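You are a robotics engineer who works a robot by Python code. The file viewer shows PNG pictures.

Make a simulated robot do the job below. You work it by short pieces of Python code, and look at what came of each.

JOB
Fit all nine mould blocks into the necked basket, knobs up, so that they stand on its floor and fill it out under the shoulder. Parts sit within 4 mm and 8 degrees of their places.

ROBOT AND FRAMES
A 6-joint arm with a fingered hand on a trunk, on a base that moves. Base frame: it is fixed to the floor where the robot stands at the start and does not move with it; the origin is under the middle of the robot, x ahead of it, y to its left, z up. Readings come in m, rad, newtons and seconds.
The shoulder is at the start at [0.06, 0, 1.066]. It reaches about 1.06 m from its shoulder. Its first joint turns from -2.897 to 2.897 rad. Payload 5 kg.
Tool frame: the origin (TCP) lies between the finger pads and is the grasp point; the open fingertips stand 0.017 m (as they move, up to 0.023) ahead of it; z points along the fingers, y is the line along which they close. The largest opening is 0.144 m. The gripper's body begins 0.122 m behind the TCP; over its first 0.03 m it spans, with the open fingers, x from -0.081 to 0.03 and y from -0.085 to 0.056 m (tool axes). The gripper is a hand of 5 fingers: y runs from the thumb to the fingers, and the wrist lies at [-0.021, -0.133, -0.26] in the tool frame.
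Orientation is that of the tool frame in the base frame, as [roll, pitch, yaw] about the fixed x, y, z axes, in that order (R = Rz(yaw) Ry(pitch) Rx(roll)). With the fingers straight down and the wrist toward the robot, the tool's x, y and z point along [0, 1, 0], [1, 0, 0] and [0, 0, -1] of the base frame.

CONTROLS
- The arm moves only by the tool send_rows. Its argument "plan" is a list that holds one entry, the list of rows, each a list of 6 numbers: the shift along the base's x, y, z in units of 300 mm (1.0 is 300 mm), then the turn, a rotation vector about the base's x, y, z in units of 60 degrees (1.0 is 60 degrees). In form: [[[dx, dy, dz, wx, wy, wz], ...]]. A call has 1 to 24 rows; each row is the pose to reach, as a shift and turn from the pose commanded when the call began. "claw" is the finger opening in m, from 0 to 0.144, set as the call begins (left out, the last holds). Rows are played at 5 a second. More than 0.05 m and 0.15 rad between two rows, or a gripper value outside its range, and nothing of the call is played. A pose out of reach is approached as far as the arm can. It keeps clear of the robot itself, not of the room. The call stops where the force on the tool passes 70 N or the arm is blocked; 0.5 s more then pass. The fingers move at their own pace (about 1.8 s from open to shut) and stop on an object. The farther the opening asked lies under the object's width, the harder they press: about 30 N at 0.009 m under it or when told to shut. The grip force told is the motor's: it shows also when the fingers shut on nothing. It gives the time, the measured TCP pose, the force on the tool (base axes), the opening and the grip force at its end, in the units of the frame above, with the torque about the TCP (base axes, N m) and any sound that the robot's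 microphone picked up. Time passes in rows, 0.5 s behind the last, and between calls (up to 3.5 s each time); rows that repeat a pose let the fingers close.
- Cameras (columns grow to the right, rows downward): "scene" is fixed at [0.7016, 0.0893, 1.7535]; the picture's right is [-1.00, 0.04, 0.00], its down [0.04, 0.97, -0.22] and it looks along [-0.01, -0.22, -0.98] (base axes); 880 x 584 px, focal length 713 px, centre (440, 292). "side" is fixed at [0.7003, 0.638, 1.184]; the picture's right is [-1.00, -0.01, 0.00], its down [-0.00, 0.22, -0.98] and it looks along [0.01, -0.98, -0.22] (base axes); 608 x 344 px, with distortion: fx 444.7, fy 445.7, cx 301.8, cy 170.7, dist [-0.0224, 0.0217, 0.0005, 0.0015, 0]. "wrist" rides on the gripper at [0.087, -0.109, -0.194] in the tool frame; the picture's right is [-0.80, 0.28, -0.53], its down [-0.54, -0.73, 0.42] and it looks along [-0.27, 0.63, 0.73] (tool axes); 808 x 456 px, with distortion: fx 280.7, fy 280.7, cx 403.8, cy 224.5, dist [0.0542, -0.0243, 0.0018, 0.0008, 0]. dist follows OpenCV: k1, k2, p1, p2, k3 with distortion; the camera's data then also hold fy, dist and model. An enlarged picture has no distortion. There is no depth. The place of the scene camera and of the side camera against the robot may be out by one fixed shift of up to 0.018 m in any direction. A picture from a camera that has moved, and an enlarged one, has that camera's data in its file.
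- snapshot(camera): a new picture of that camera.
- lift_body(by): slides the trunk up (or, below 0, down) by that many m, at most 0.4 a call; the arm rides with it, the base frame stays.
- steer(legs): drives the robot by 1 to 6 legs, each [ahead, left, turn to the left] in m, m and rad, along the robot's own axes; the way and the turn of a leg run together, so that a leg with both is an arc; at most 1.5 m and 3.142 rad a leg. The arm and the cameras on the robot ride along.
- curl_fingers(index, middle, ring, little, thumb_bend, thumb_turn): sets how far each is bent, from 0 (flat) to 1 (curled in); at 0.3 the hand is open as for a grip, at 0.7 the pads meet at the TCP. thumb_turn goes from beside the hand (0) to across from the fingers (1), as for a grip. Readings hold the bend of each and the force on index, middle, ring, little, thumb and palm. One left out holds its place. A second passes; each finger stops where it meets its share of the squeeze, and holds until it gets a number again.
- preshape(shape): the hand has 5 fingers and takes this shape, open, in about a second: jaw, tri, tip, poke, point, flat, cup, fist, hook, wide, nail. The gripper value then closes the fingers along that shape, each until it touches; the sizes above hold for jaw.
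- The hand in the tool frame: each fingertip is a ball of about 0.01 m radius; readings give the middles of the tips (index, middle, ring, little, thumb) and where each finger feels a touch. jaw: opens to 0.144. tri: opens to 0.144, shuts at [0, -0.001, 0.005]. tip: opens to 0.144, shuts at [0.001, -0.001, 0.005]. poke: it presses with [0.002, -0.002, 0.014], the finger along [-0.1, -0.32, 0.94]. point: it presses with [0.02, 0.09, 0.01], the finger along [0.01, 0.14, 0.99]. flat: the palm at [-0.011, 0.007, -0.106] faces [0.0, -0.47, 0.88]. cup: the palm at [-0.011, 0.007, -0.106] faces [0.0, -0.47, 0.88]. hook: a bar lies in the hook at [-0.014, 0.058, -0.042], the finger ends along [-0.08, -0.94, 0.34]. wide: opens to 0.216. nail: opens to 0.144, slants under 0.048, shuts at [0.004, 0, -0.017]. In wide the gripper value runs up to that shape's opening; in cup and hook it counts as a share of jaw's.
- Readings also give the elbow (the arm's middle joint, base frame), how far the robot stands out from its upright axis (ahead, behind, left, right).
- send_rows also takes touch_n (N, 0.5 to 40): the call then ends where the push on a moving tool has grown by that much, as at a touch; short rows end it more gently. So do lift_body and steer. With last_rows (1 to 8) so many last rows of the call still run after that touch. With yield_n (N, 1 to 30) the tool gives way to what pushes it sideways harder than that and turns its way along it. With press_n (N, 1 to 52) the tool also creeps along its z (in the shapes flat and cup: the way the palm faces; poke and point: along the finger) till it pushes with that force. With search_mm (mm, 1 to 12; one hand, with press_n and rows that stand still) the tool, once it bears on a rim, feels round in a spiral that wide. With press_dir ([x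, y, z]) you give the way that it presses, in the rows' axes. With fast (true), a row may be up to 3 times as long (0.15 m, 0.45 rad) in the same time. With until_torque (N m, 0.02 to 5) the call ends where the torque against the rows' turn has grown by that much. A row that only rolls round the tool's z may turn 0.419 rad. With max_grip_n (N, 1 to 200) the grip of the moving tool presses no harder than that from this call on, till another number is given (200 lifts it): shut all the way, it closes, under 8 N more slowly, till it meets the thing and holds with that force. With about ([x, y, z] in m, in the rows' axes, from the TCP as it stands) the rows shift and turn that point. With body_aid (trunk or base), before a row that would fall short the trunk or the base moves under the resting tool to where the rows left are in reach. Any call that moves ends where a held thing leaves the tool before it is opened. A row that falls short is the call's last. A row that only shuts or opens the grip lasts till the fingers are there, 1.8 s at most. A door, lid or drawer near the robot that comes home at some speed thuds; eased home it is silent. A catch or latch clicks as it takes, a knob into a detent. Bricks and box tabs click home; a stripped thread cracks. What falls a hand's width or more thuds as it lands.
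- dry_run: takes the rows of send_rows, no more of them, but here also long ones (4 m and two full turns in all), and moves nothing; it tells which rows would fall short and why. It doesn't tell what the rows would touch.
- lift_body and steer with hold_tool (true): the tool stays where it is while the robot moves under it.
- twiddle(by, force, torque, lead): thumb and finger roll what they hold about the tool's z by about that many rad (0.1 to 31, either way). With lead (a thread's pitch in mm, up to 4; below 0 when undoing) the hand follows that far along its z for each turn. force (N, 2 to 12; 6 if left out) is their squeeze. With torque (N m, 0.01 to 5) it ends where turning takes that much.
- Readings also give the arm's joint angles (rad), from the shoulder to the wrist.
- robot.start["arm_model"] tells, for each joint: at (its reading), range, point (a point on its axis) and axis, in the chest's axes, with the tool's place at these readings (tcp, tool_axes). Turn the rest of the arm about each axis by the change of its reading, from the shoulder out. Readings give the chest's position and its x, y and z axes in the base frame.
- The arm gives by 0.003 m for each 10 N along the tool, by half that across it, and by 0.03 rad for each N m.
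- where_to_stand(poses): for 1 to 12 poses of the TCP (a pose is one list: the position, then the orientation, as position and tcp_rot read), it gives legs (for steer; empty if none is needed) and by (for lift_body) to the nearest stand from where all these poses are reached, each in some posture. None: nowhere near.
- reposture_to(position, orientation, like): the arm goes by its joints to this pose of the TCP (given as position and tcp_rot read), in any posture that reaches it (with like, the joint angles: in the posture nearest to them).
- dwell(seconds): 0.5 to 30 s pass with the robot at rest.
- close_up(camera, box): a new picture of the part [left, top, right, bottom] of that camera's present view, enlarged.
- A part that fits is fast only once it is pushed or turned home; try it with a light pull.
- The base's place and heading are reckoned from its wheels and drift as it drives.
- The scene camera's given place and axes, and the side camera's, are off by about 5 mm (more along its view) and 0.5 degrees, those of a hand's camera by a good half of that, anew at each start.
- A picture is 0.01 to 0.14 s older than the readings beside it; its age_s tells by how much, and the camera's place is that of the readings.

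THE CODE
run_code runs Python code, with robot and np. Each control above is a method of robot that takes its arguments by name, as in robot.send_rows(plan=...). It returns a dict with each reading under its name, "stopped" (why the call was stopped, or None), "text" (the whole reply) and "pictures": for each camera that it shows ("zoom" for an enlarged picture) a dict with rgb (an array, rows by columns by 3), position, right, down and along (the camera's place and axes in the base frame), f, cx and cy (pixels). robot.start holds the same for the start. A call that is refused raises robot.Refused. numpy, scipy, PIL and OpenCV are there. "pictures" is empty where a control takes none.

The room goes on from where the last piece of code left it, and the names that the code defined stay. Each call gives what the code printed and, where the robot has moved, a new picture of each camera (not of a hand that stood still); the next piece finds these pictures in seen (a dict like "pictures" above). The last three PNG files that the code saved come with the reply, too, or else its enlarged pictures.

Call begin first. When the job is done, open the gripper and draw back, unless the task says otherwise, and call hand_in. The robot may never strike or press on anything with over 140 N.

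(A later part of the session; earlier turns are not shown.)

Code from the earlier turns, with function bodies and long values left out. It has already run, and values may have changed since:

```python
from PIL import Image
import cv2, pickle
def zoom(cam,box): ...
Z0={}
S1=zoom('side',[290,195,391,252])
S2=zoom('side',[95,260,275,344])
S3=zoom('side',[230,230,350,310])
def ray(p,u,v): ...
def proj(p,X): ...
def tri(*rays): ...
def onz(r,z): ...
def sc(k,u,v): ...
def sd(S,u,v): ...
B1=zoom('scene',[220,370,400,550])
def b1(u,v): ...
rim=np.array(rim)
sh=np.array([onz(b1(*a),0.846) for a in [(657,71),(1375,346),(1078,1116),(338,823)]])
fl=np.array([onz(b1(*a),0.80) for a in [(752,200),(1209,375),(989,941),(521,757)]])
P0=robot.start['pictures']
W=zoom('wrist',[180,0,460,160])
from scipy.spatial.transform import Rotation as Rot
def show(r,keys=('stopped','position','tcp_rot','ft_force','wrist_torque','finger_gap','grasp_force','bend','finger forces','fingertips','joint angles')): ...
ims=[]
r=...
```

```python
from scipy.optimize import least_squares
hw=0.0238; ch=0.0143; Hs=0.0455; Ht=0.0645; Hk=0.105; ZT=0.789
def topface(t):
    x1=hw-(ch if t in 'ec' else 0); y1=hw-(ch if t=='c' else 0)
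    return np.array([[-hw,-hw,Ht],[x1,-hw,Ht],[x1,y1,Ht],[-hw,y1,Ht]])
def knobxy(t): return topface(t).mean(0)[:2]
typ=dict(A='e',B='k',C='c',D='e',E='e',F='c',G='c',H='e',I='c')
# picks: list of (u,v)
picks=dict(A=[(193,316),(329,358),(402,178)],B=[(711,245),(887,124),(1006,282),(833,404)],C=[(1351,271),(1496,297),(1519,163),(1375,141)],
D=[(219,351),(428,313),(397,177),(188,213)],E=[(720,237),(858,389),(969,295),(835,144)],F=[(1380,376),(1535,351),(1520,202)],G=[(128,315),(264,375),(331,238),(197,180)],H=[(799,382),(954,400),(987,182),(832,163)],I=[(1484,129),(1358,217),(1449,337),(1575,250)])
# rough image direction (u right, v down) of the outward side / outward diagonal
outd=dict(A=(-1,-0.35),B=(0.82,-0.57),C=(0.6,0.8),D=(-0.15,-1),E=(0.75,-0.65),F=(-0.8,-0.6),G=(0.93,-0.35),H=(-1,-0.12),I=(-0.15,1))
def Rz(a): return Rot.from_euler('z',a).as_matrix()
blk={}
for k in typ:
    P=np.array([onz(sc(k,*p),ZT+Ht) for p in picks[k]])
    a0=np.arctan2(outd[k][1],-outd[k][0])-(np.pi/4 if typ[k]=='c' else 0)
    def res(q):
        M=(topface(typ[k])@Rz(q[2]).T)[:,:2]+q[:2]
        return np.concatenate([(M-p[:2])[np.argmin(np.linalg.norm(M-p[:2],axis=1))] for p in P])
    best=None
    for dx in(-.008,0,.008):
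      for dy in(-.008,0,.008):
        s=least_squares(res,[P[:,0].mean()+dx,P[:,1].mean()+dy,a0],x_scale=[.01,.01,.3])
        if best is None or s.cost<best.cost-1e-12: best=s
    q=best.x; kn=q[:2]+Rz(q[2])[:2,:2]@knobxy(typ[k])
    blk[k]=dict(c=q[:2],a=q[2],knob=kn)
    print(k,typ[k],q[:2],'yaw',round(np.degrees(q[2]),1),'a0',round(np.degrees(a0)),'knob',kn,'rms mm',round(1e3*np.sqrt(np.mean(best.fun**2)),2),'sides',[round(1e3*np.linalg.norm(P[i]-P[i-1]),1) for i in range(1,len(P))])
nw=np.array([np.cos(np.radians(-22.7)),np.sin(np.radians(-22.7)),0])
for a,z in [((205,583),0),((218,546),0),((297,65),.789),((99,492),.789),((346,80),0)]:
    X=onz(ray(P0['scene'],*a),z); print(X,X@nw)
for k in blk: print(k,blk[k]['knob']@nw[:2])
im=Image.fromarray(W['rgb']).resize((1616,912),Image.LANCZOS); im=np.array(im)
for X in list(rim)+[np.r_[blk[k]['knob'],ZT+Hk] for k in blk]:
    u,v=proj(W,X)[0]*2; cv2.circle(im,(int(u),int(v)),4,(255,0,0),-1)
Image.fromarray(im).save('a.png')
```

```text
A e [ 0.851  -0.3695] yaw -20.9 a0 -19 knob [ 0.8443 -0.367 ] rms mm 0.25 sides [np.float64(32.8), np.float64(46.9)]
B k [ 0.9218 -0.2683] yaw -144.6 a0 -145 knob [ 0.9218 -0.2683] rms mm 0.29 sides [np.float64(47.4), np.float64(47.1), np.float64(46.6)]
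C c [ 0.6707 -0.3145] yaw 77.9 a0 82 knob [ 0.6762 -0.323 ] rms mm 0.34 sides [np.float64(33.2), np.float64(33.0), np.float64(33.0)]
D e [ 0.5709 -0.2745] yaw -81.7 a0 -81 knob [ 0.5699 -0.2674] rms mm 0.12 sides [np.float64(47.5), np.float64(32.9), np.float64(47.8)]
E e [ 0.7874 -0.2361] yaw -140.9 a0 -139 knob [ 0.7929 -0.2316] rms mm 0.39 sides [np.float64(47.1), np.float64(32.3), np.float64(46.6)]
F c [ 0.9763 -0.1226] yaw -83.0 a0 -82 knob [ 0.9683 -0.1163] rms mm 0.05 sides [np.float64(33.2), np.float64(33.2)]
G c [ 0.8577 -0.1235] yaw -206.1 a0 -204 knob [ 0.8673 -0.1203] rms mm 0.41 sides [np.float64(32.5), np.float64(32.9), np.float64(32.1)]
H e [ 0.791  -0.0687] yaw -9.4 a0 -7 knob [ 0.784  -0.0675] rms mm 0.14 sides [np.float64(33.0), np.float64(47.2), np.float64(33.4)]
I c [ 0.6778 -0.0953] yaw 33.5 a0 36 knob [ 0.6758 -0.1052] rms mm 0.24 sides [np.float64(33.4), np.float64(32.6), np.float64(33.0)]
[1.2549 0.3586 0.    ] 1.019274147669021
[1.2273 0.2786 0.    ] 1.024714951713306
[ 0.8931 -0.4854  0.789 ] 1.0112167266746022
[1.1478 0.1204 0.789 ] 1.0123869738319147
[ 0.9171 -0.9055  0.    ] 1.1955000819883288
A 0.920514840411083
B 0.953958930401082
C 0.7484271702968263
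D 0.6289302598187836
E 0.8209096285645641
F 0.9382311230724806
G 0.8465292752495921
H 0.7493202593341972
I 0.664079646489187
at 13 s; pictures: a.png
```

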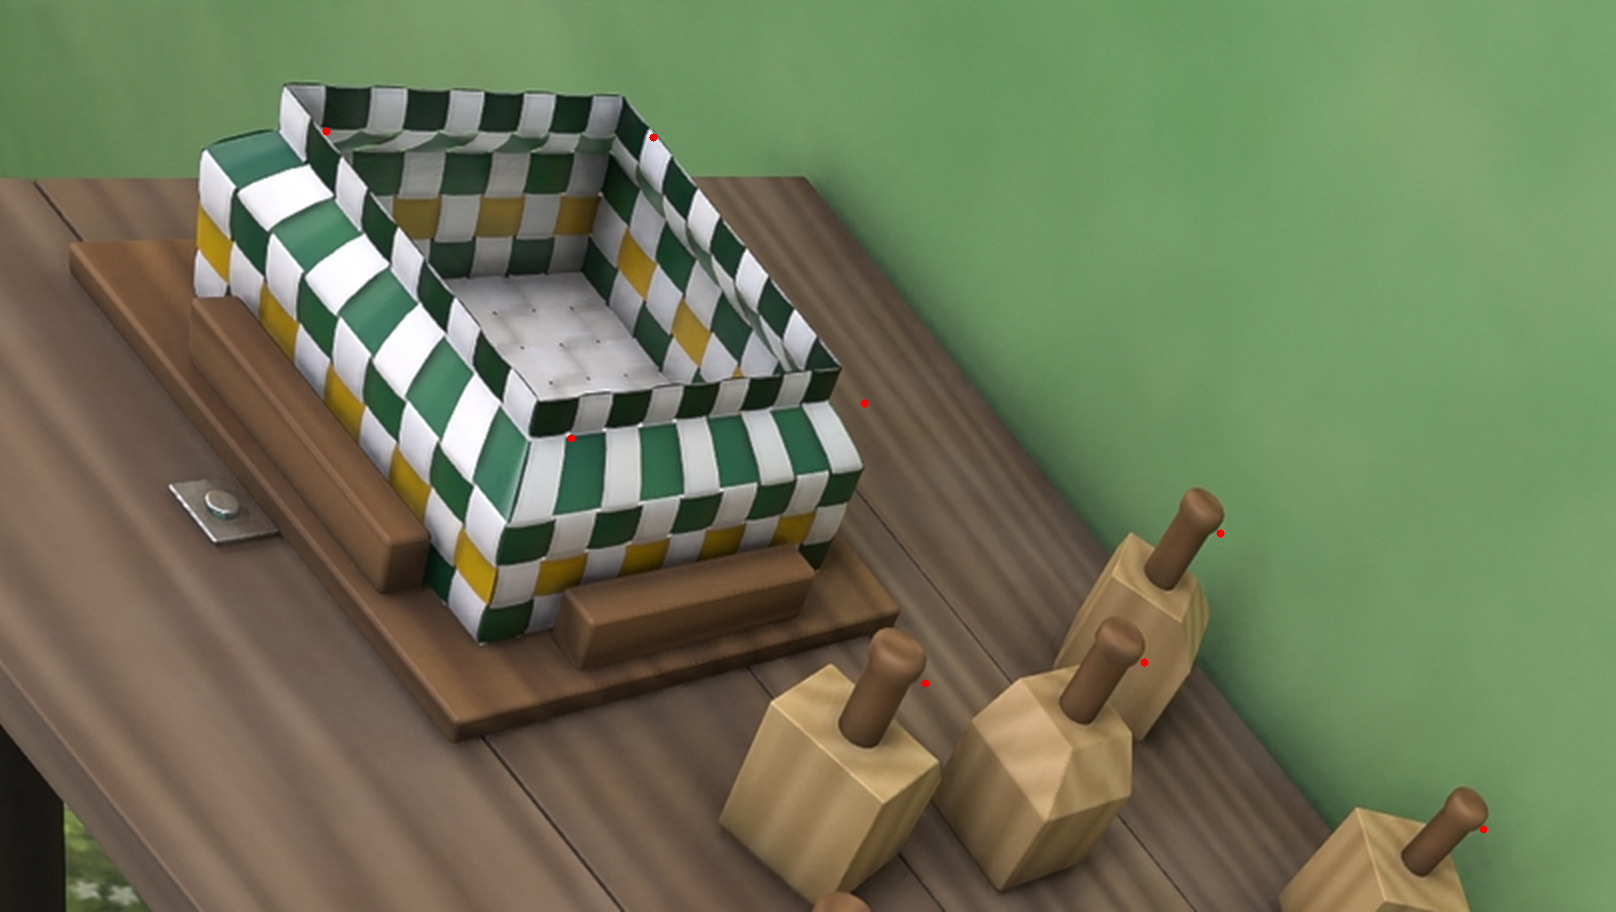

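```python
R0=np.array([[0,1,0],[1,0,0],[0,0,-1.]]).T
def Rpsi(d): return Rz(np.radians(d))@R0
last=r
def cur():
    return np.array(last['position']),Rot.from_euler('xyz',last['tcp_rot']).as_matrix()
def psi_now():
    R=cur()[1]; return np.degrees(np.arctan2(R[1,1],R[0,1]))
def send(rows,**kw):
    global last
    last=robot.send_rows(plan=[[list(map(float,x)) for x in rows]],**kw)
    if last['stopped']: print('STOPPED:',last['stopped'])
    return last
def rel(dp,w=(0,0,0),step=0.03,astep=0.1,hold=0,smooth=True,**kw):
    dp=np.array(dp,float);w=np.array(w,float)
    n=max(1,int(np.ceil(max(np.linalg.norm(dp)/step,np.linalg.norm(w)/astep))))
    if smooth and n>=2: n=int(np.ceil(n*1.3))+1
    if n+hold>24:
        m=int(np.ceil((n+hold)/20))
        for i in range(m):
            r=rel(dp/m,w/m,step,astep,hold if i==m-1 else 0,smooth,**kw)
            if r['stopped']: break
        return r
    t=np.arange(1,n+1)/n
    if smooth and n>=3: t=0.4*t+0.6*(3*t**2-2*t**3)
    rows=[np.r_[dp*s/0.3,w*s/(np.pi/3)] for s in t]
    return send(rows+[rows[-1]]*hold,**kw)
def goto(p,psi=None,R=None,**kw):
    p0,Rc=cur()
    if R is None: R=Rc if psi is None else Rpsi(psi)
    return rel(np.array(p)-p0,Rot.from_matrix(R@Rc.T).as_rotvec(),**kw)
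def grip(g,n=4,**kw): return send([np.zeros(6)]*n,claw=g,**kw)
def st():
    print('t',last['clock'],'pos',last['position'],'rot',last['tcp_rot'],'psi %.1f'%psi_now(),'F',last.get('mean force',last['ft_force']),'T',last['wrist_torque'],'gap',last['finger_gap'],'gf',last['grasp_force'],'ff',last['finger forces'])
def tips():
    p,R=cur(); return p+np.array(last['fingertips'])@R.T
last=robot.preshape(shape='tri')
grip(0.045,6)
goto([0.675,-0.10,0.99],0,hold=2); st(); show(last,('fingertips','joint angles','chest position'))
```

```text
t 21.0 pos [0.6744, -0.1006, 0.9916] rot [-3.14, 0.001, 1.57] psi -0.0 F [0.11, 0.24, 0.39] T [-0.04, 0.01, 0.05] gap 0.0439 gf 0.1 ff [0.0, 0.0, 0.0, 0.0, 0.1, 0.0]
fingertips : [[0.012, 0.0313, 0.0059], [-0.0135, 0.0324, 0.0047], [-0.0351, -0.0102, -0.0781], [-0.0518, -0.012, -0.087], [0.0005, -0.034, 0.0044]]
joint angles : [0.246, 0.213, 0.0, 1.829, 0.173, 0.565, -0.625]
chest position : [0.0023, 0.0002, 1.0659]
at 21 s; pictures: scene, wrist, side
```

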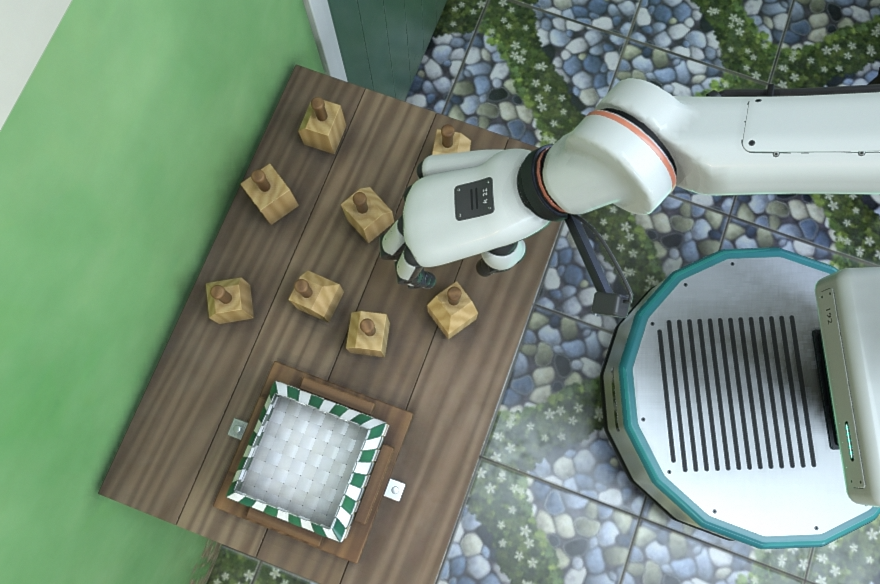

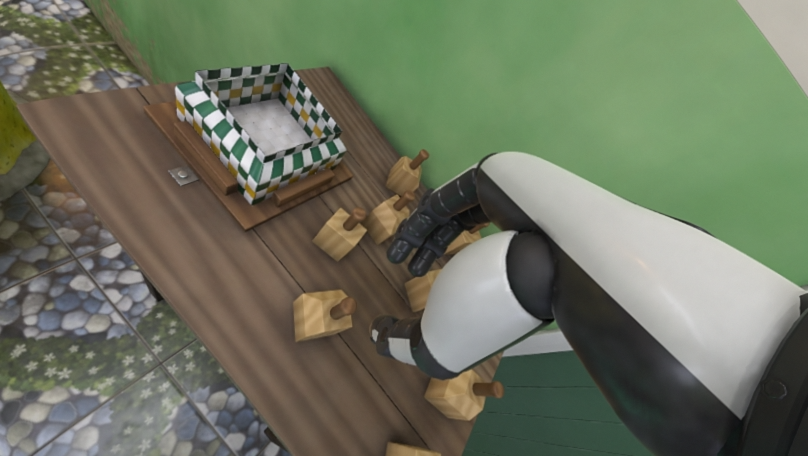

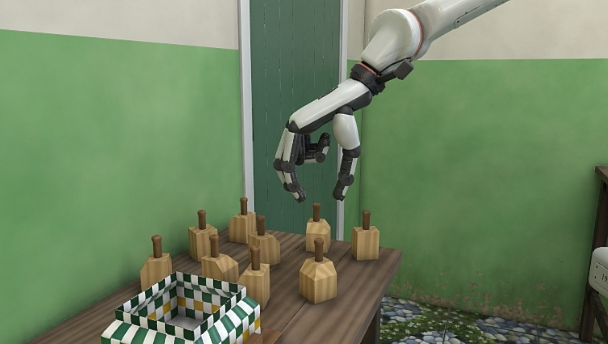

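```python
def mark(z,pts,scale=2,rad=None,col=(255,0,0)):
    h,w=z['rgb'].shape[:2]
    im=np.array(Image.fromarray(z['rgb']).resize((int(w*scale),int(h*scale)),Image.LANCZOS))
    for X in pts:
        u,v=proj(z,X)[0]*scale
        cv2.circle(im,(int(u),int(v)),3,col,-1)
        if rad: cv2.circle(im,(int(u),int(v)),int(scale*rad*z['f']/np.dot(X-z['position'],z['along'])),col,1)
    return im
T=tips()[[0,1,4]];print(T)
za=zoom('side',[265,160,370,220]); zb=zoom('scene',[380,215,526,312]); W2=zoom('wrist',[150,40,450,350])
Image.fromarray(mark(za,T,2,0.01)).save('a.png');Image.fromarray(mark(zb,T,1.5,0.01)).save('b.png')
Image.fromarray(mark(W2,list(T)+list(rim)+[np.r_[blk[k]['knob'],ZT+Hk] for k in blk],2.5)).save('c.png')
```

```text
[[ 0.7057 -0.0886  0.9856]
 [ 0.7068 -0.1141  0.9869]
 [ 0.6404 -0.1001  0.9873]]
at 21 s; pictures: a.png, b.png
```

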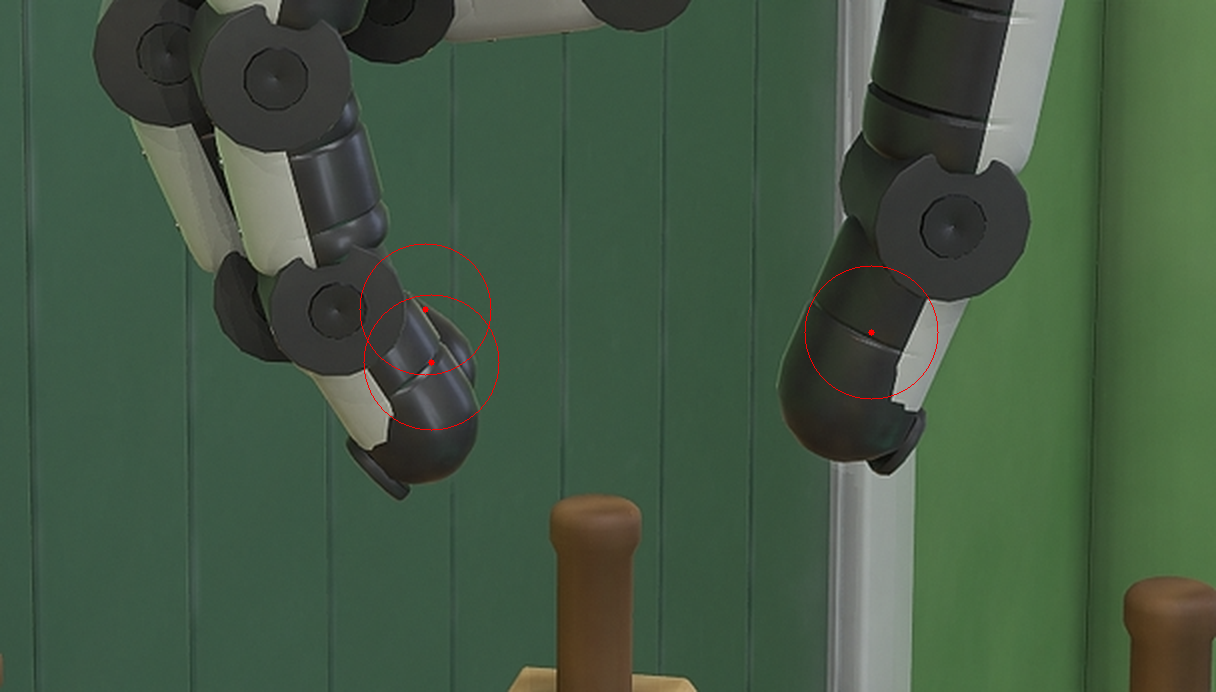

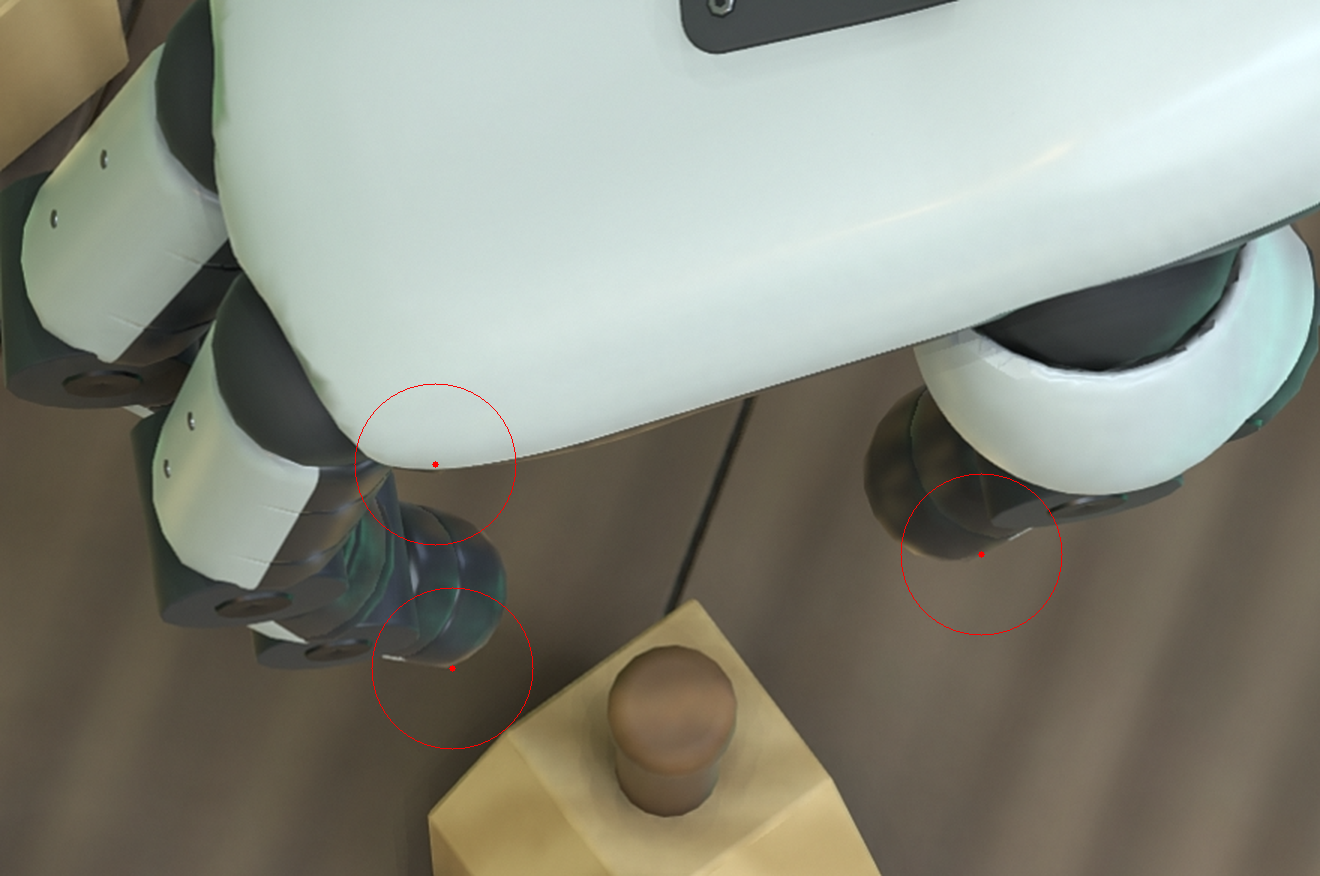

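```python
offs=[]
for i,a,b in [(0,(420,425),(437,597)),(2,(845,394),(945,478))]:
    X,e=tri(ray(za,a[0]/2,a[1]/2),ray(zb,b[0]/1.5,b[1]/1.5)); print(X,e,T[i]-X); offs.append(T[i]-X)
OFF=np.mean(offs,0); print(OFF)
Image.fromarray(mark(W2,list(T)+list(rim+OFF)+[np.r_[blk[k]['knob'],ZT+Hk]+OFF for k in blk],2.5)).save('c.png')
Image.fromarray(mark(W,list(rim+OFF)+[np.r_[blk[k]['knob'],ZT+Hk]+OFF for k in blk],2)).save('b.png')
```

```text
[ 0.7074 -0.1008  0.9726] [0.0001, 0.0001] [-0.0017  0.0122  0.0131]
[ 0.6433 -0.1133  0.974 ] [0.0001, 0.0001] [-0.0029  0.0132  0.0132]
[-0.0023  0.0127  0.0131]
at 21 s; pictures: b.png
```

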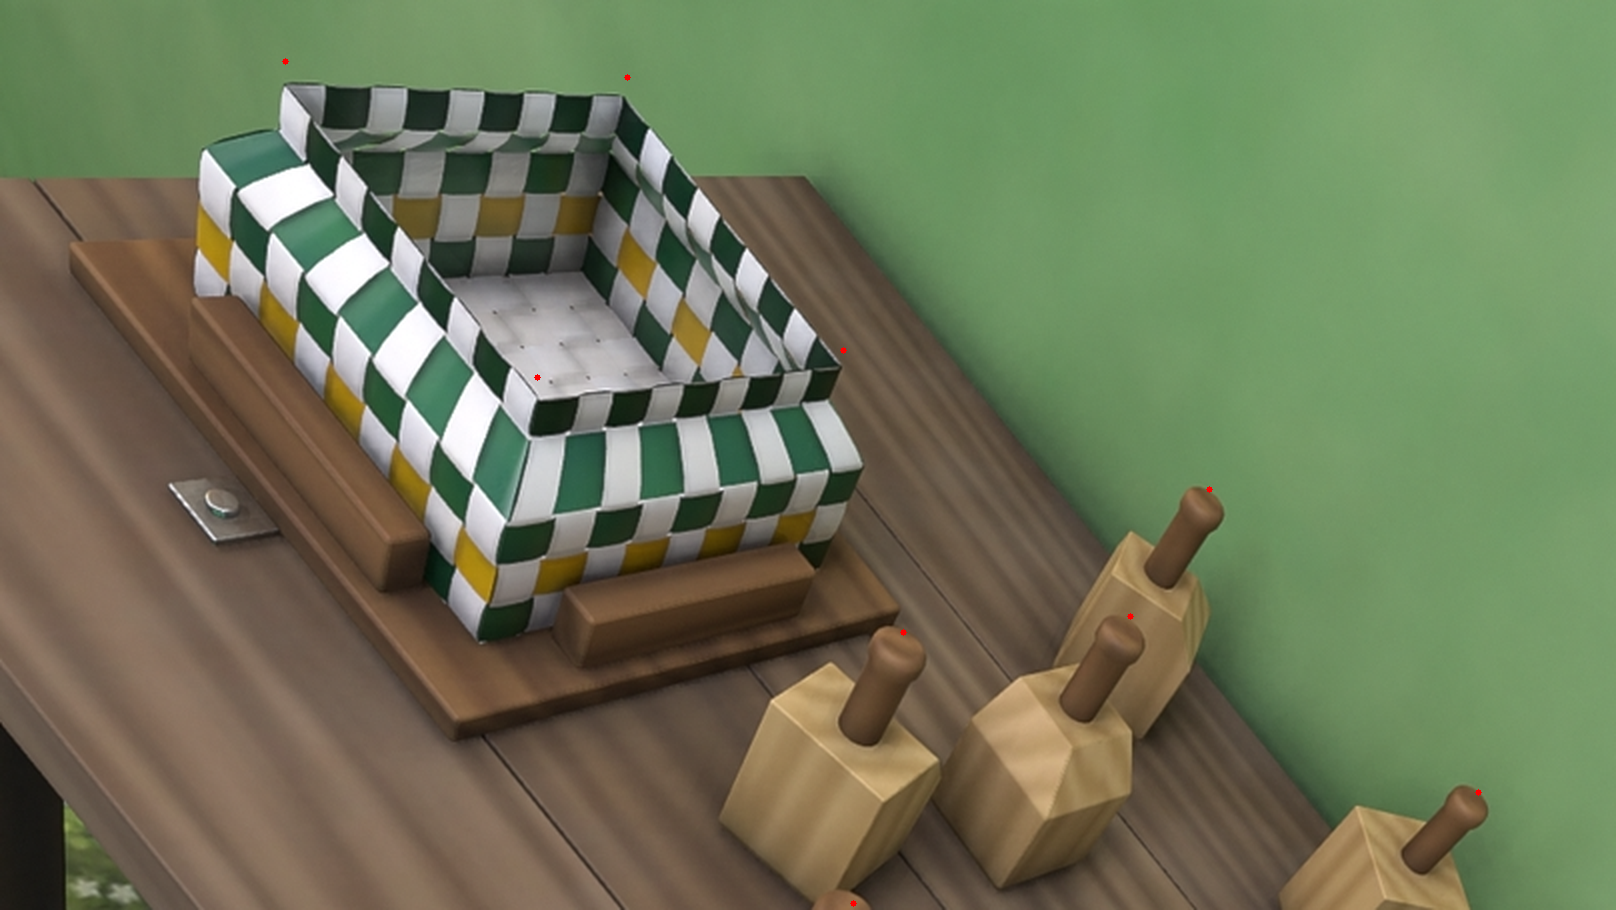

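```python
AM=robot.start['arm_model']; act=[0,1,3,4,5,6]
def fk(q):
    R=np.eye(3);t=np.zeros(3)
    for i in range(7):
        if i==2: continue
        Ri=Rot.from_rotvec(np.array(AM['axis'][i])*(q[i]-AM['at'][i])).as_matrix(); p=np.array(AM['point'][i])
        t=t+R@(p-Ri@p);R=R@Ri
    return R@np.array(AM['tcp'])+t,R@np.array(AM['tool_axes']).T
p,R=fk(last['joint angles']);print(p+last['chest position'],last['position'])
def ik(p,R,q0,chest):
    def res(x):
        q=np.zeros(7);q[act]=x;pp,RR=fk(q)
        return np.r_[pp+chest-p,0.2*Rot.from_matrix(RR@R.T).as_rotvec()]
    s=least_squares(res,np.array(q0)[act]);q=np.zeros(7);q[act]=s.x
    return q,np.linalg.norm(s.fun)
ch0=np.array(last['chest position'])
for name,pt in [('basket',[0.863,0.103,0.92]),('basket hi',[0.863,0.103,1.03]),('I',[0.674,-0.092,0.907]),('F',[0.966,-0.104,0.907]),('A',[0.842,-0.354,0.907])]:
    print(name)
    for seq in ([0,22,45,67,90],[0,-23,-45,-68,-90,-112]):
        q=np.array(last['joint angles'])
        for ps in seq:
            q,e=ik(np.array(pt),Rpsi(ps),q,ch0);print('  ',ps,q[act].round(2),round(e,4))
```

```text
[ 0.6771 -0.0996  0.9924] [0.6744, -0.1006, 0.9916]
basket
   0 [-0.12  0.78  1.16 -0.3   0.66  0.04] 0.0
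   22 [-0.05  0.82  1.08  0.14  0.75 -0.74] 0.0
   45 [ 0.01  0.97  0.83  0.26  1.1  -1.34] 0.0
   67 [ 0.04  1.31  0.21  0.11  1.65 -1.74] 0.0053
   90 [ 0.04  1.32  0.21  0.09  1.8  -2.16] 0.0356
   0 [-0.12  0.78  1.16 -0.3   0.66  0.04] 0.0
   -23 [-0.2   0.81  1.1  -0.75  0.87  0.68] 0.0
   -45 [-0.26  0.94  0.89 -0.98  1.24  0.95] 0.0
   -68 [-0.29  1.31  0.21 -1.24  1.88  0.87] 0.002
   -90 [-0.3   1.32  0.21 -1.32  2.04  1.12] 0.0309
   -112 [-0.28  1.31  0.21 -1.32  2.19  1.36] 0.0592
basket hi
   0 [-0.12  0.71  1.   -0.35  0.92 -0.07] 0.0
   22 [-0.05  0.77  0.9  -0.01  1.01 -0.72] 0.0
   45 [ 0.01  0.97  0.56  0.09  1.38 -1.28] 0.0
   67 [ 0.04  1.17  0.21  0.07  1.73 -1.71] 0.0187
   90 [ 0.05  1.18  0.21  0.06  1.88 -2.13] 0.0488
   0 [-0.12  0.71  1.   -0.35  0.92 -0.07] 0.0
   -23 [-0.2   0.76  0.92 -0.73  1.11  0.46] 0.0
   -45 [-0.26  0.92  0.65 -1.01  1.5   0.7 ] 0.0
   -68 [-0.29  1.17  0.21 -1.29  1.96  0.75] 0.0155
   -90 [-0.3   1.18  0.21 -1.39  2.13  0.99] 0.044
   -112 [-0.29  1.18  0.21 -1.42  2.29  1.23] 0.0726
I
   0 [ 0.23  0.31  1.93  0.4   0.35 -0.74] 0.0
   22 [ 0.32  0.38  1.82  0.64  0.65 -1.49] 0.0
   45 [ 0.36  0.5   1.65  0.52  1.02 -1.91] 0.0
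   67 [ 0.37  0.64  1.43  0.33  1.37 -2.25] 0.0
   90 [ 0.34  0.79  1.18  0.07  1.75 -2.61] 0.0
   0 [ 0.23  0.31  1.93  0.4   0.35 -0.74] 0.0
   -23 [ 0.12  0.29  1.95 -0.66  0.36  0.67] 0.0
   -45 [ 0.03  0.34  1.89 -1.02  0.68  1.23] 0.0
   -68 [-0.04  0.43  1.75 -1.09  1.05  1.45] 0.0
   -90 [-0.07  0.56  1.56 -1.1   1.4   1.57] 0.0
   -112 [-0.06  0.7   1.33 -1.12  1.75  1.65] 0.0
F
   0 [ 0.16  1.34  0.21 -0.17  1.07 -0.48] 0.0113
   22 [ 0.21  1.35  0.21  0.1   1.13 -1.01] 0.0264
   45 [ 0.25  1.35  0.21  0.25  1.25 -1.5 ] 0.0513
   67 [ 0.26  1.36  0.21  0.27  1.39 -1.9 ] 0.0794
   90 [ 0.25  1.35  0.21  0.2   1.54 -2.3 ] 0.1093
   0 [ 0.16  1.34  0.21 -0.17  1.07 -0.48] 0.0113
   -23 [ 0.09  1.34  0.21 -0.53  1.12  0.07] 0.0087
   -45 [ 0.03  1.34  0.21 -0.83  1.25  0.53] 0.0194
   -68 [-0.01  1.35  0.21 -1.03  1.41  0.89] 0.0415
   -90 [-0.03  1.36  0.21 -1.13  1.57  1.17] 0.0685
   -112 [-0.03  1.35  0.21 -1.15  1.72  1.43] 0.0973
A
   0 [ 0.53  1.12  0.58  0.11  1.05 -0.97] 0.0
   22 [ 0.57  1.34  0.21  0.15  1.39 -1.44] 0.015
   45 [ 0.58  1.34  0.21  0.2   1.54 -1.87] 0.0442
   67 [ 0.58  1.34  0.21  0.14  1.68 -2.26] 0.0731
   90 [ 0.56  1.33  0.21 -0.    1.84 -2.67] 0.1008
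   0 [ 0.53  1.12  0.58  0.11  1.05 -0.97] 0.0
   -23 [ 0.46  0.99  0.83 -0.15  0.79 -0.3 ] 0.0
   -45 [ 0.39  0.99  0.82 -0.58  0.87  0.35] 0.0
   -68 [ 0.32  1.14  0.56 -0.9   1.25  0.7 ] 0.0
   -90 [ 0.28  1.34  0.21 -1.11  1.62  0.85] 0.0161
   -112 [ 0.27  1.34  0.21 -1.21  1.79  1.12] 0.0441
at 21 s; pictures: none, as the robot has not moved
```

```python
beta=-22.7
slotyaw=dict(C=67.3,F=-112.7,G=157.3,I=-22.7,A=-22.7,H=67.3,D=-112.7,E=157.3,B=-112.7)
def wrap(a): return (a+180)%360-180
for dch in ([0.16,-0.05,0],[0.16,-0.05,-0.1]):
  chs=ch0+dch; print(chs)
  for pp in (22.3,-67.7):
    q=np.array(last['joint angles'])
    for z in (0.92,1.04):
        q,e=ik(np.array([0.863,0.103,z]),Rpsi(pp),[0,0.4,0,1.7,0.5*np.sign(pp),0.7,-np.sign(pp)],chs);print(' basket',pp,z,q[act].round(2),round(e,4))
    for k in blk:
        ps=pp-wrap(slotyaw[k]-np.degrees(blk[k]['a']))
        q,e=ik(np.r_[blk[k]['knob'],0.894]+OFF,Rpsi(ps),[0,0.4,0,1.7,0.5*np.sign(ps),0.7,-np.sign(ps)],chs);print('   ',k,round(ps),q[act].round(2),round(e,4))
```

```text
[ 0.1623 -0.0498  1.0659]
 basket 22.3 0.92 [-0.16  0.39  1.78  0.29  0.43 -0.67] 0.0
 basket 22.3 1.04 [-0.16  0.27  1.63  0.06  0.72 -0.57] 0.0
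    A 24 [ 0.64  0.67  1.38  0.46  1.05 -1.76] 0.0
    B -10 [ 0.35  0.57  1.53  0.15  0.48 -0.52] 0.0
    C 33 [ 0.78  0.32  1.91  0.52  1.1  -2.17] 0.0
    D 53 [ 0.85  0.17  2.13  0.34  1.33 -2.56] 0.0
    E 84 [ 0.49  0.72  1.29  0.07  1.73 -2.66] 0.0
    F 52 [ 0.25  0.89  1.01  0.33  1.26 -1.79] 0.0
    G 19 [ 0.23  0.42  1.77  0.58  0.58 -1.27] 0.0
    H -54 [-0.19  0.27  1.99 -1.12  0.93  1.5 ] 0.0
    I 79 [ 0.38  0.28  1.97  0.33  1.34 -2.52] 0.0
 basket -67.7 0.92 [-0.44  0.65  1.38 -1.11  1.47  1.47] 0.0
 basket -67.7 1.04 [-0.44  0.56  1.22 -1.18  1.73  1.2 ] 0.0
    A -66 [ 0.34  0.52  1.61 -0.97  0.79  1.13] 0.0
    B -100 [ 0.1   0.89  0.99 -1.15  1.62  1.33] 0.0
    C -57 [ 0.42  0.08  2.24 -1.05  0.49  1.24] 0.0
    D -37 [ 0.56 -0.28  2.6  -0.31  0.22  0.26] 0.0
    E -6 [ 0.39  0.26  2.01  0.51  0.35 -0.9 ] 0.0
    F -38 [-0.02  0.65  1.41 -0.86  0.77  0.92] 0.0
    G -71 [-0.11  0.53  1.59 -1.09  1.18  1.45] 0.0
    H -144 [-0.14  0.75  1.23 -1.04  2.16  1.94] 0.0
    I -11 [ 0.12 -0.12  2.46 -0.35  0.2   0.31] 0.0
[ 0.1623 -0.0498  0.9659]
 basket 22.3 0.92 [-0.16  0.28  1.67  0.09  0.67 -0.58] 0.0
 basket 22.3 1.04 [-0.16  0.23  1.43 -0.08  0.99 -0.58] 0.0
    A 24 [ 0.64  0.58  1.26  0.31  1.23 -1.66] 0.0
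    B -10 [ 0.35  0.48  1.42  0.    0.71 -0.48] 0.0
    C 33 [ 0.78  0.2   1.81  0.36  1.3  -2.05] 0.0
    D 53 [ 0.85  0.02  2.02  0.19  1.57 -2.49] 0.0
    E 84 [ 0.49  0.64  1.16 -0.05  1.96 -2.66] 0.0
    F 52 [ 0.25  0.83  0.85  0.2   1.46 -1.72] 0.0
    G 19 [ 0.23  0.31  1.66  0.33  0.78 -1.1 ] 0.0
    H -54 [-0.19  0.14  1.89 -1.04  1.12  1.22] 0.0
    I 79 [ 0.38  0.16  1.86  0.19  1.57 -2.45] 0.0
 basket -67.7 0.92 [-0.44  0.57  1.25 -1.16  1.68  1.25] 0.0
 basket -67.7 1.04 [-0.44  0.56  0.97 -1.31  2.    0.92] 0.0
    A -66 [ 0.34  0.42  1.5  -0.89  0.98  0.89] 0.0
    B -100 [ 0.1   0.84  0.83 -1.23  1.85  1.1 ] 0.0
    C -57 [ 0.42 -0.07  2.12 -0.79  0.72  0.81] 0.0
    D -37 [ 0.56 -0.46  2.46 -0.25  0.59 -0.  ] 0.0
    E -6 [ 0.39  0.12  1.9   0.2   0.6  -0.69] 0.0
    F -38 [-0.02  0.56  1.3  -0.8   0.97  0.7 ] 0.0
    G -71 [-0.11  0.43  1.49 -1.08  1.37  1.23] 0.0
    H -144 [-0.14  0.68  1.11 -1.29  2.5   1.65] 0.0
    I -11 [ 0.12 -0.3   2.33 -0.25  0.54  0.03] 0.0
at 21 s; pictures: none, as the robot has not moved
```

```python
goto([0.62,-0.08,1.13],22.3); st()
last=robot.lift_body(by=-0.09); st()
last=robot.steer(legs=[[0.16,-0.05,0]]); print(last['text'])
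```

```text
t 23.3 pos [0.6212, -0.0785, 1.1285] rot [3.139, 0.001, 1.962] psi 22.4 F [-1.1, -0.1, -0.5] T [0.03, 0.01, -0.01] gap 0.0439 gf 0.1 ff [0.0, 0.0, 0.0, 0.0, 0.1, 0.1]
t 24.9 pos [0.6216, -0.0796, 1.0409] rot [3.141, 0.001, 1.96] psi 22.3 F [-0.4, 0.6, -0.9] T [0.02, 0.0, -0.01] gap 0.0439 gf 0.1 ff [0.0, 0.0, 0.1, 0.0, 0.1, 0.0]
clock: 26.7
position: [0.7787, -0.1288, 1.0394]
tcp_rot: [3.141, -0.001, 1.96]
ft_force: [0.5, 0.1, 0.5]
wrist_torque: [0.01, 0.0, 0.02]
finger_gap: 0.0439
grasp_force: 0.2
shape: tri
bend: [0.58, 0.57, 0.95, 0.96, 0.58, 1.0]
finger forces: [0.0, 0.1, 0.2, 0.0, 0.1, 0.0]
fingertips: [[0.012, 0.0313, 0.0059], [-0.0135, 0.0324, 0.0047], [-0.0351, -0.0102, -0.0781], [-0.0518, -0.012, -0.087], [0.0005, -0.034, 0.0044]]
joint angles: [0.325, 0.056, 0.0, 1.676, 0.201, 1.119, -1.218]
elbow: [0.2721, -0.0691, 1.3278]
trunk travel left (down, up): [-0.385, 0.205]
robot x, y, heading: [0.1572, -0.051, -0.006]
stands out: [0.71, 0.319, 0.319, 0.319]
chest position: [0.1586, -0.0503, 0.9752]
chest axes: [[1.0, -0.0007, -0.0009], [0.0007, 1.0, -0.0001], [0.0009, 0.0001, 1.0]]
at 27 s; pictures: scene, wrist, side
```

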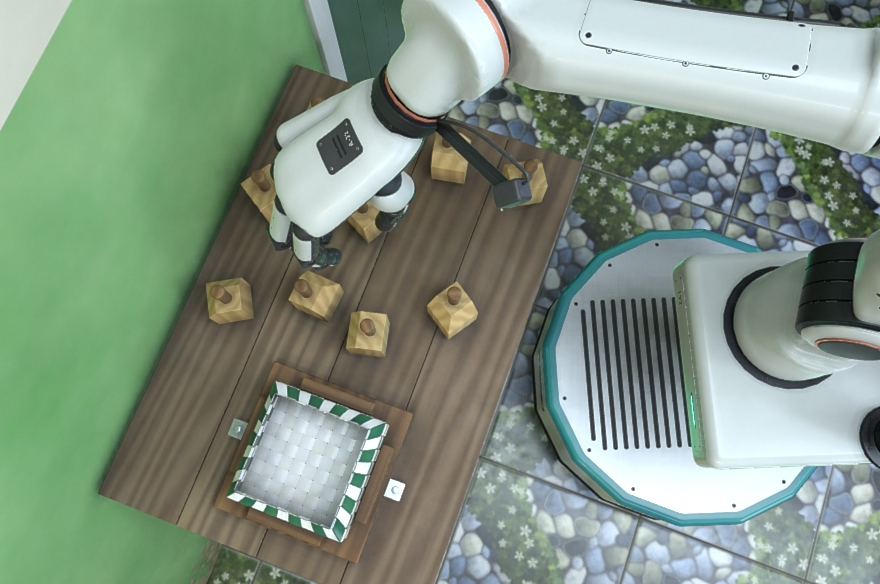

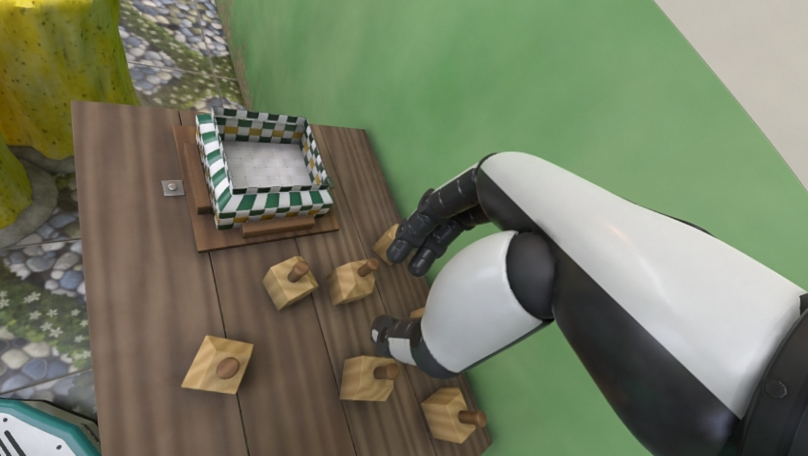

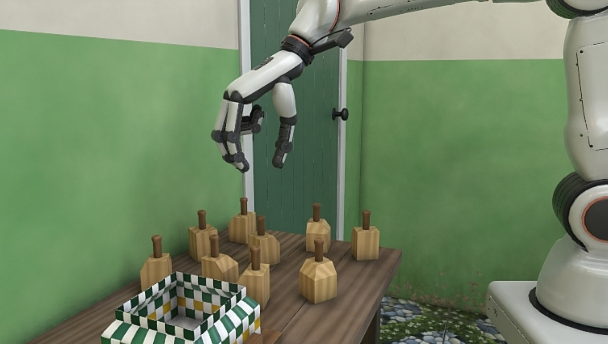

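```python
def zoom_at(cam,X,half):
    """zoom centred on the 3D point X (in that camera's frame), half = half height in m"""
    p=robot.snapshot(camera=cam)['pictures'][cam] if cam=='wrist' else P0[cam]
    u,v=proj(p,X)[0]; h,w=p['rgb'].shape[:2]
    s=max(half*p['f']/np.dot(X-p['position'],p['along']),h/12); sw=s*w/h
    box=[u-sw,v-s,u+sw,v+s]
    box=[max(0,box[0]),max(0,box[1]),min(w,box[2]),min(h,box[3])]
    return zoom(cam,[int(round(b)) for b in box])
tg=np.r_[blk['G']['knob'],0.94]+OFF
goto(tg,19,hold=2);goto(tg,19,hold=2); st()
T=tips()[[0,1,4]]
za=zoom_at('side',T.mean(0)-OFF-[0,0,.01],0.05); zb=zoom_at('scene',T.mean(0)-OFF,0.05)
Image.fromarray(mark(za,T-OFF,2,0.009)).save('a.png');Image.fromarray(mark(zb,T-OFF,1.5,0.009)).save('b.png')
```

```text
t 29.4 pos [0.8649, -0.1082, 0.9513] rot [-3.141, -0.001, 1.898] psi 18.7 F [0.21, -0.08, -0.01] T [0.02, -0.01, -0.01] gap 0.0439 gf 0.0 ff [0.0, 0.0, 0.1, 0.0, 0.0, 0.0]
at 29 s; pictures: scene, wrist, side, a.png, b.png
```

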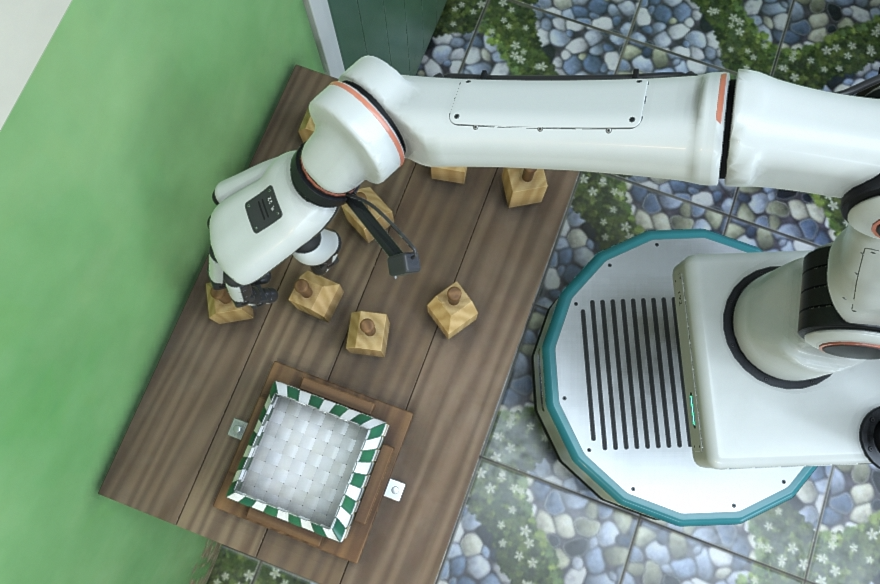

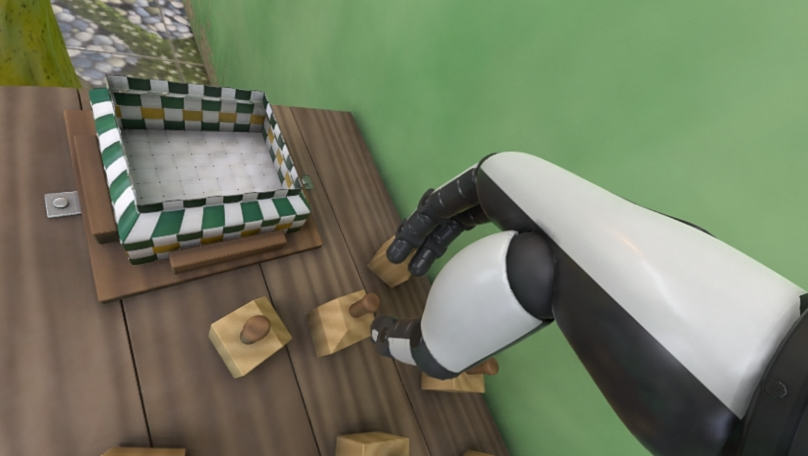

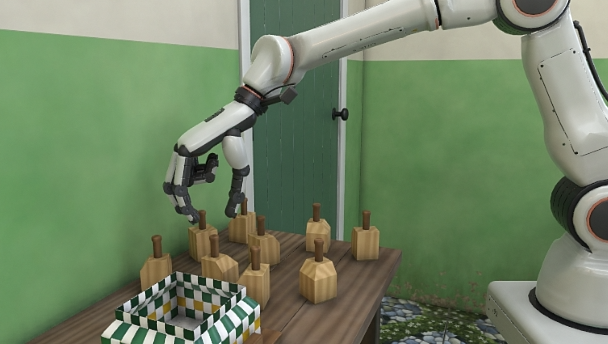

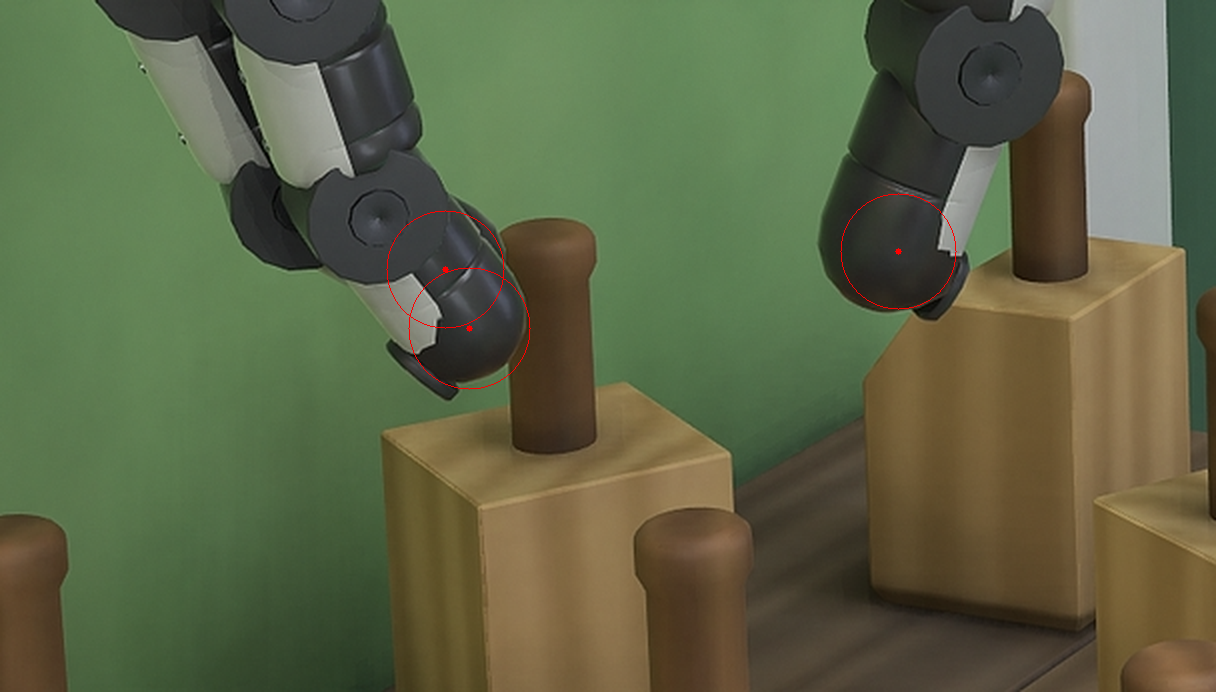

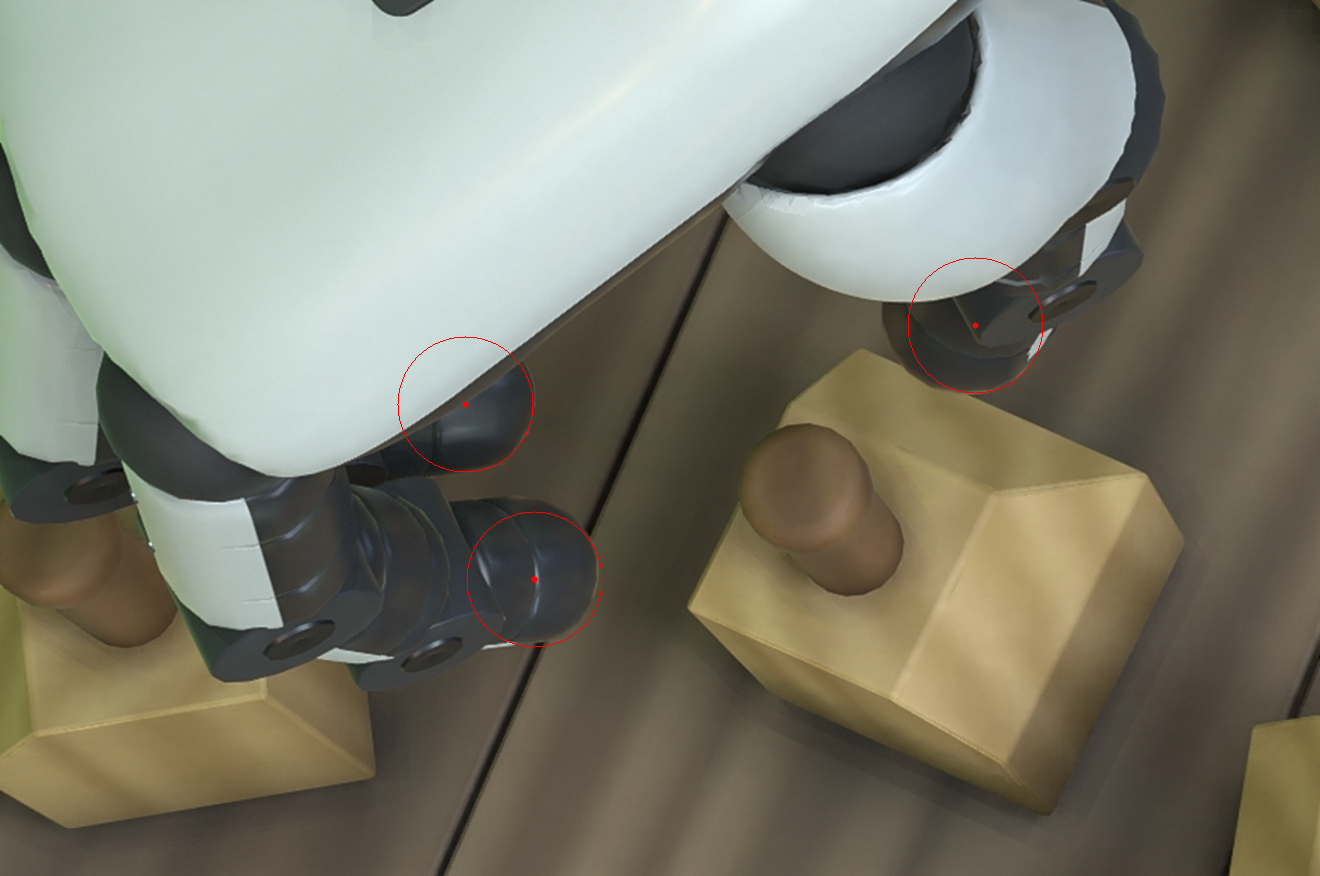

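```python
offs=[]
for i,a,b in [(0,(464,320),(528,574)),(2,(889,243),(963,313))]:
    X,e=tri(ray(za,a[0]/2,a[1]/2),ray(zb,b[0]/1.5,b[1]/1.5)); print(X,e,T[i]-X); offs.append(T[i]-X)
OFF=np.array([-0.0032,0.0133,0.012])
def settle(p,psi=None,R=None,tol=0.0006,n=3):
    for i in range(n):
        p0,Rc=cur()
        Rt=R if R is not None else Rpsi(psi)
        if np.linalg.norm(p-p0)<tol and Rot.from_matrix(Rt@Rc.T).magnitude()<0.006: break
        goto(p,R=Rt,hold=2)
def graspP(knob_top,psi,depth=0.0055,yo=0.0028):
    return np.array(knob_top)+OFF-Rpsi(psi)@np.array([0,yo,0.005])-[0,0,depth]
tg=graspP(np.r_[blk['G']['knob'],0.894],19)
grip(0.032)
goto(tg,19,step=0.012,hold=2); st(); settle(tg,19); st(); print(tg,last['fingertips'])
def views(X,half=0.06,name='a.png',cams=('side','scene','wrist'),pts=None):
    zs={c:zoom_at(c,X+(OFF if c=='wrist' else 0),half*(1.2 if c=='wrist' else 1)) for c in cams}
    ims=[]
    for c,z in zs.items():
        im=z['rgb']; h,w=im.shape[:2]; im=im[:,(w-h)//2:(w+h)//2]
        ims.append(cv2.resize(im,(640,640),interpolation=cv2.INTER_CUBIC))
    Image.fromarray(np.hstack(ims)).save(name); return zs
zs=views(np.r_[blk['G']['knob'],0.87])
```

```text
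[ 0.8937 -0.1     0.9333] [0.0001, 0.0001] [-0.0031  0.0133  0.0121]
[ 0.8364 -0.1328  0.9348] [0.0001, 0.0001] [-0.0039  0.0142  0.0122]
t 32.7 pos [0.8616, -0.1077, 0.9053] rot [-3.141, -0.001, 1.898] psi 18.7 F [0.34, 0.22, 0.12] T [-0.01, 0.01, 0.01] gap 0.032 gf 0.0 ff [0.1, 0.0, 0.1, 0.0, 0.1, 0.1]
t 32.7 pos [0.8616, -0.1077, 0.9053] rot [-3.141, -0.001, 1.898] psi 18.7 F [0.34, 0.22, 0.12] T [-0.01, 0.01, 0.01] gap 0.032 gf 0.0 ff [0.1, 0.0, 0.1, 0.0, 0.1, 0.1]
[ 0.8615 -0.1079  0.9055] [[0.0119, 0.026, 0.0048], [-0.0129, 0.0262, 0.0065], [-0.0351, -0.0102, -0.0781], [-0.0518, -0.0111, -0.088], [0.0006, -0.0272, 0.0046]]
at 33 s; pictures: scene, wrist, side, a.png
```

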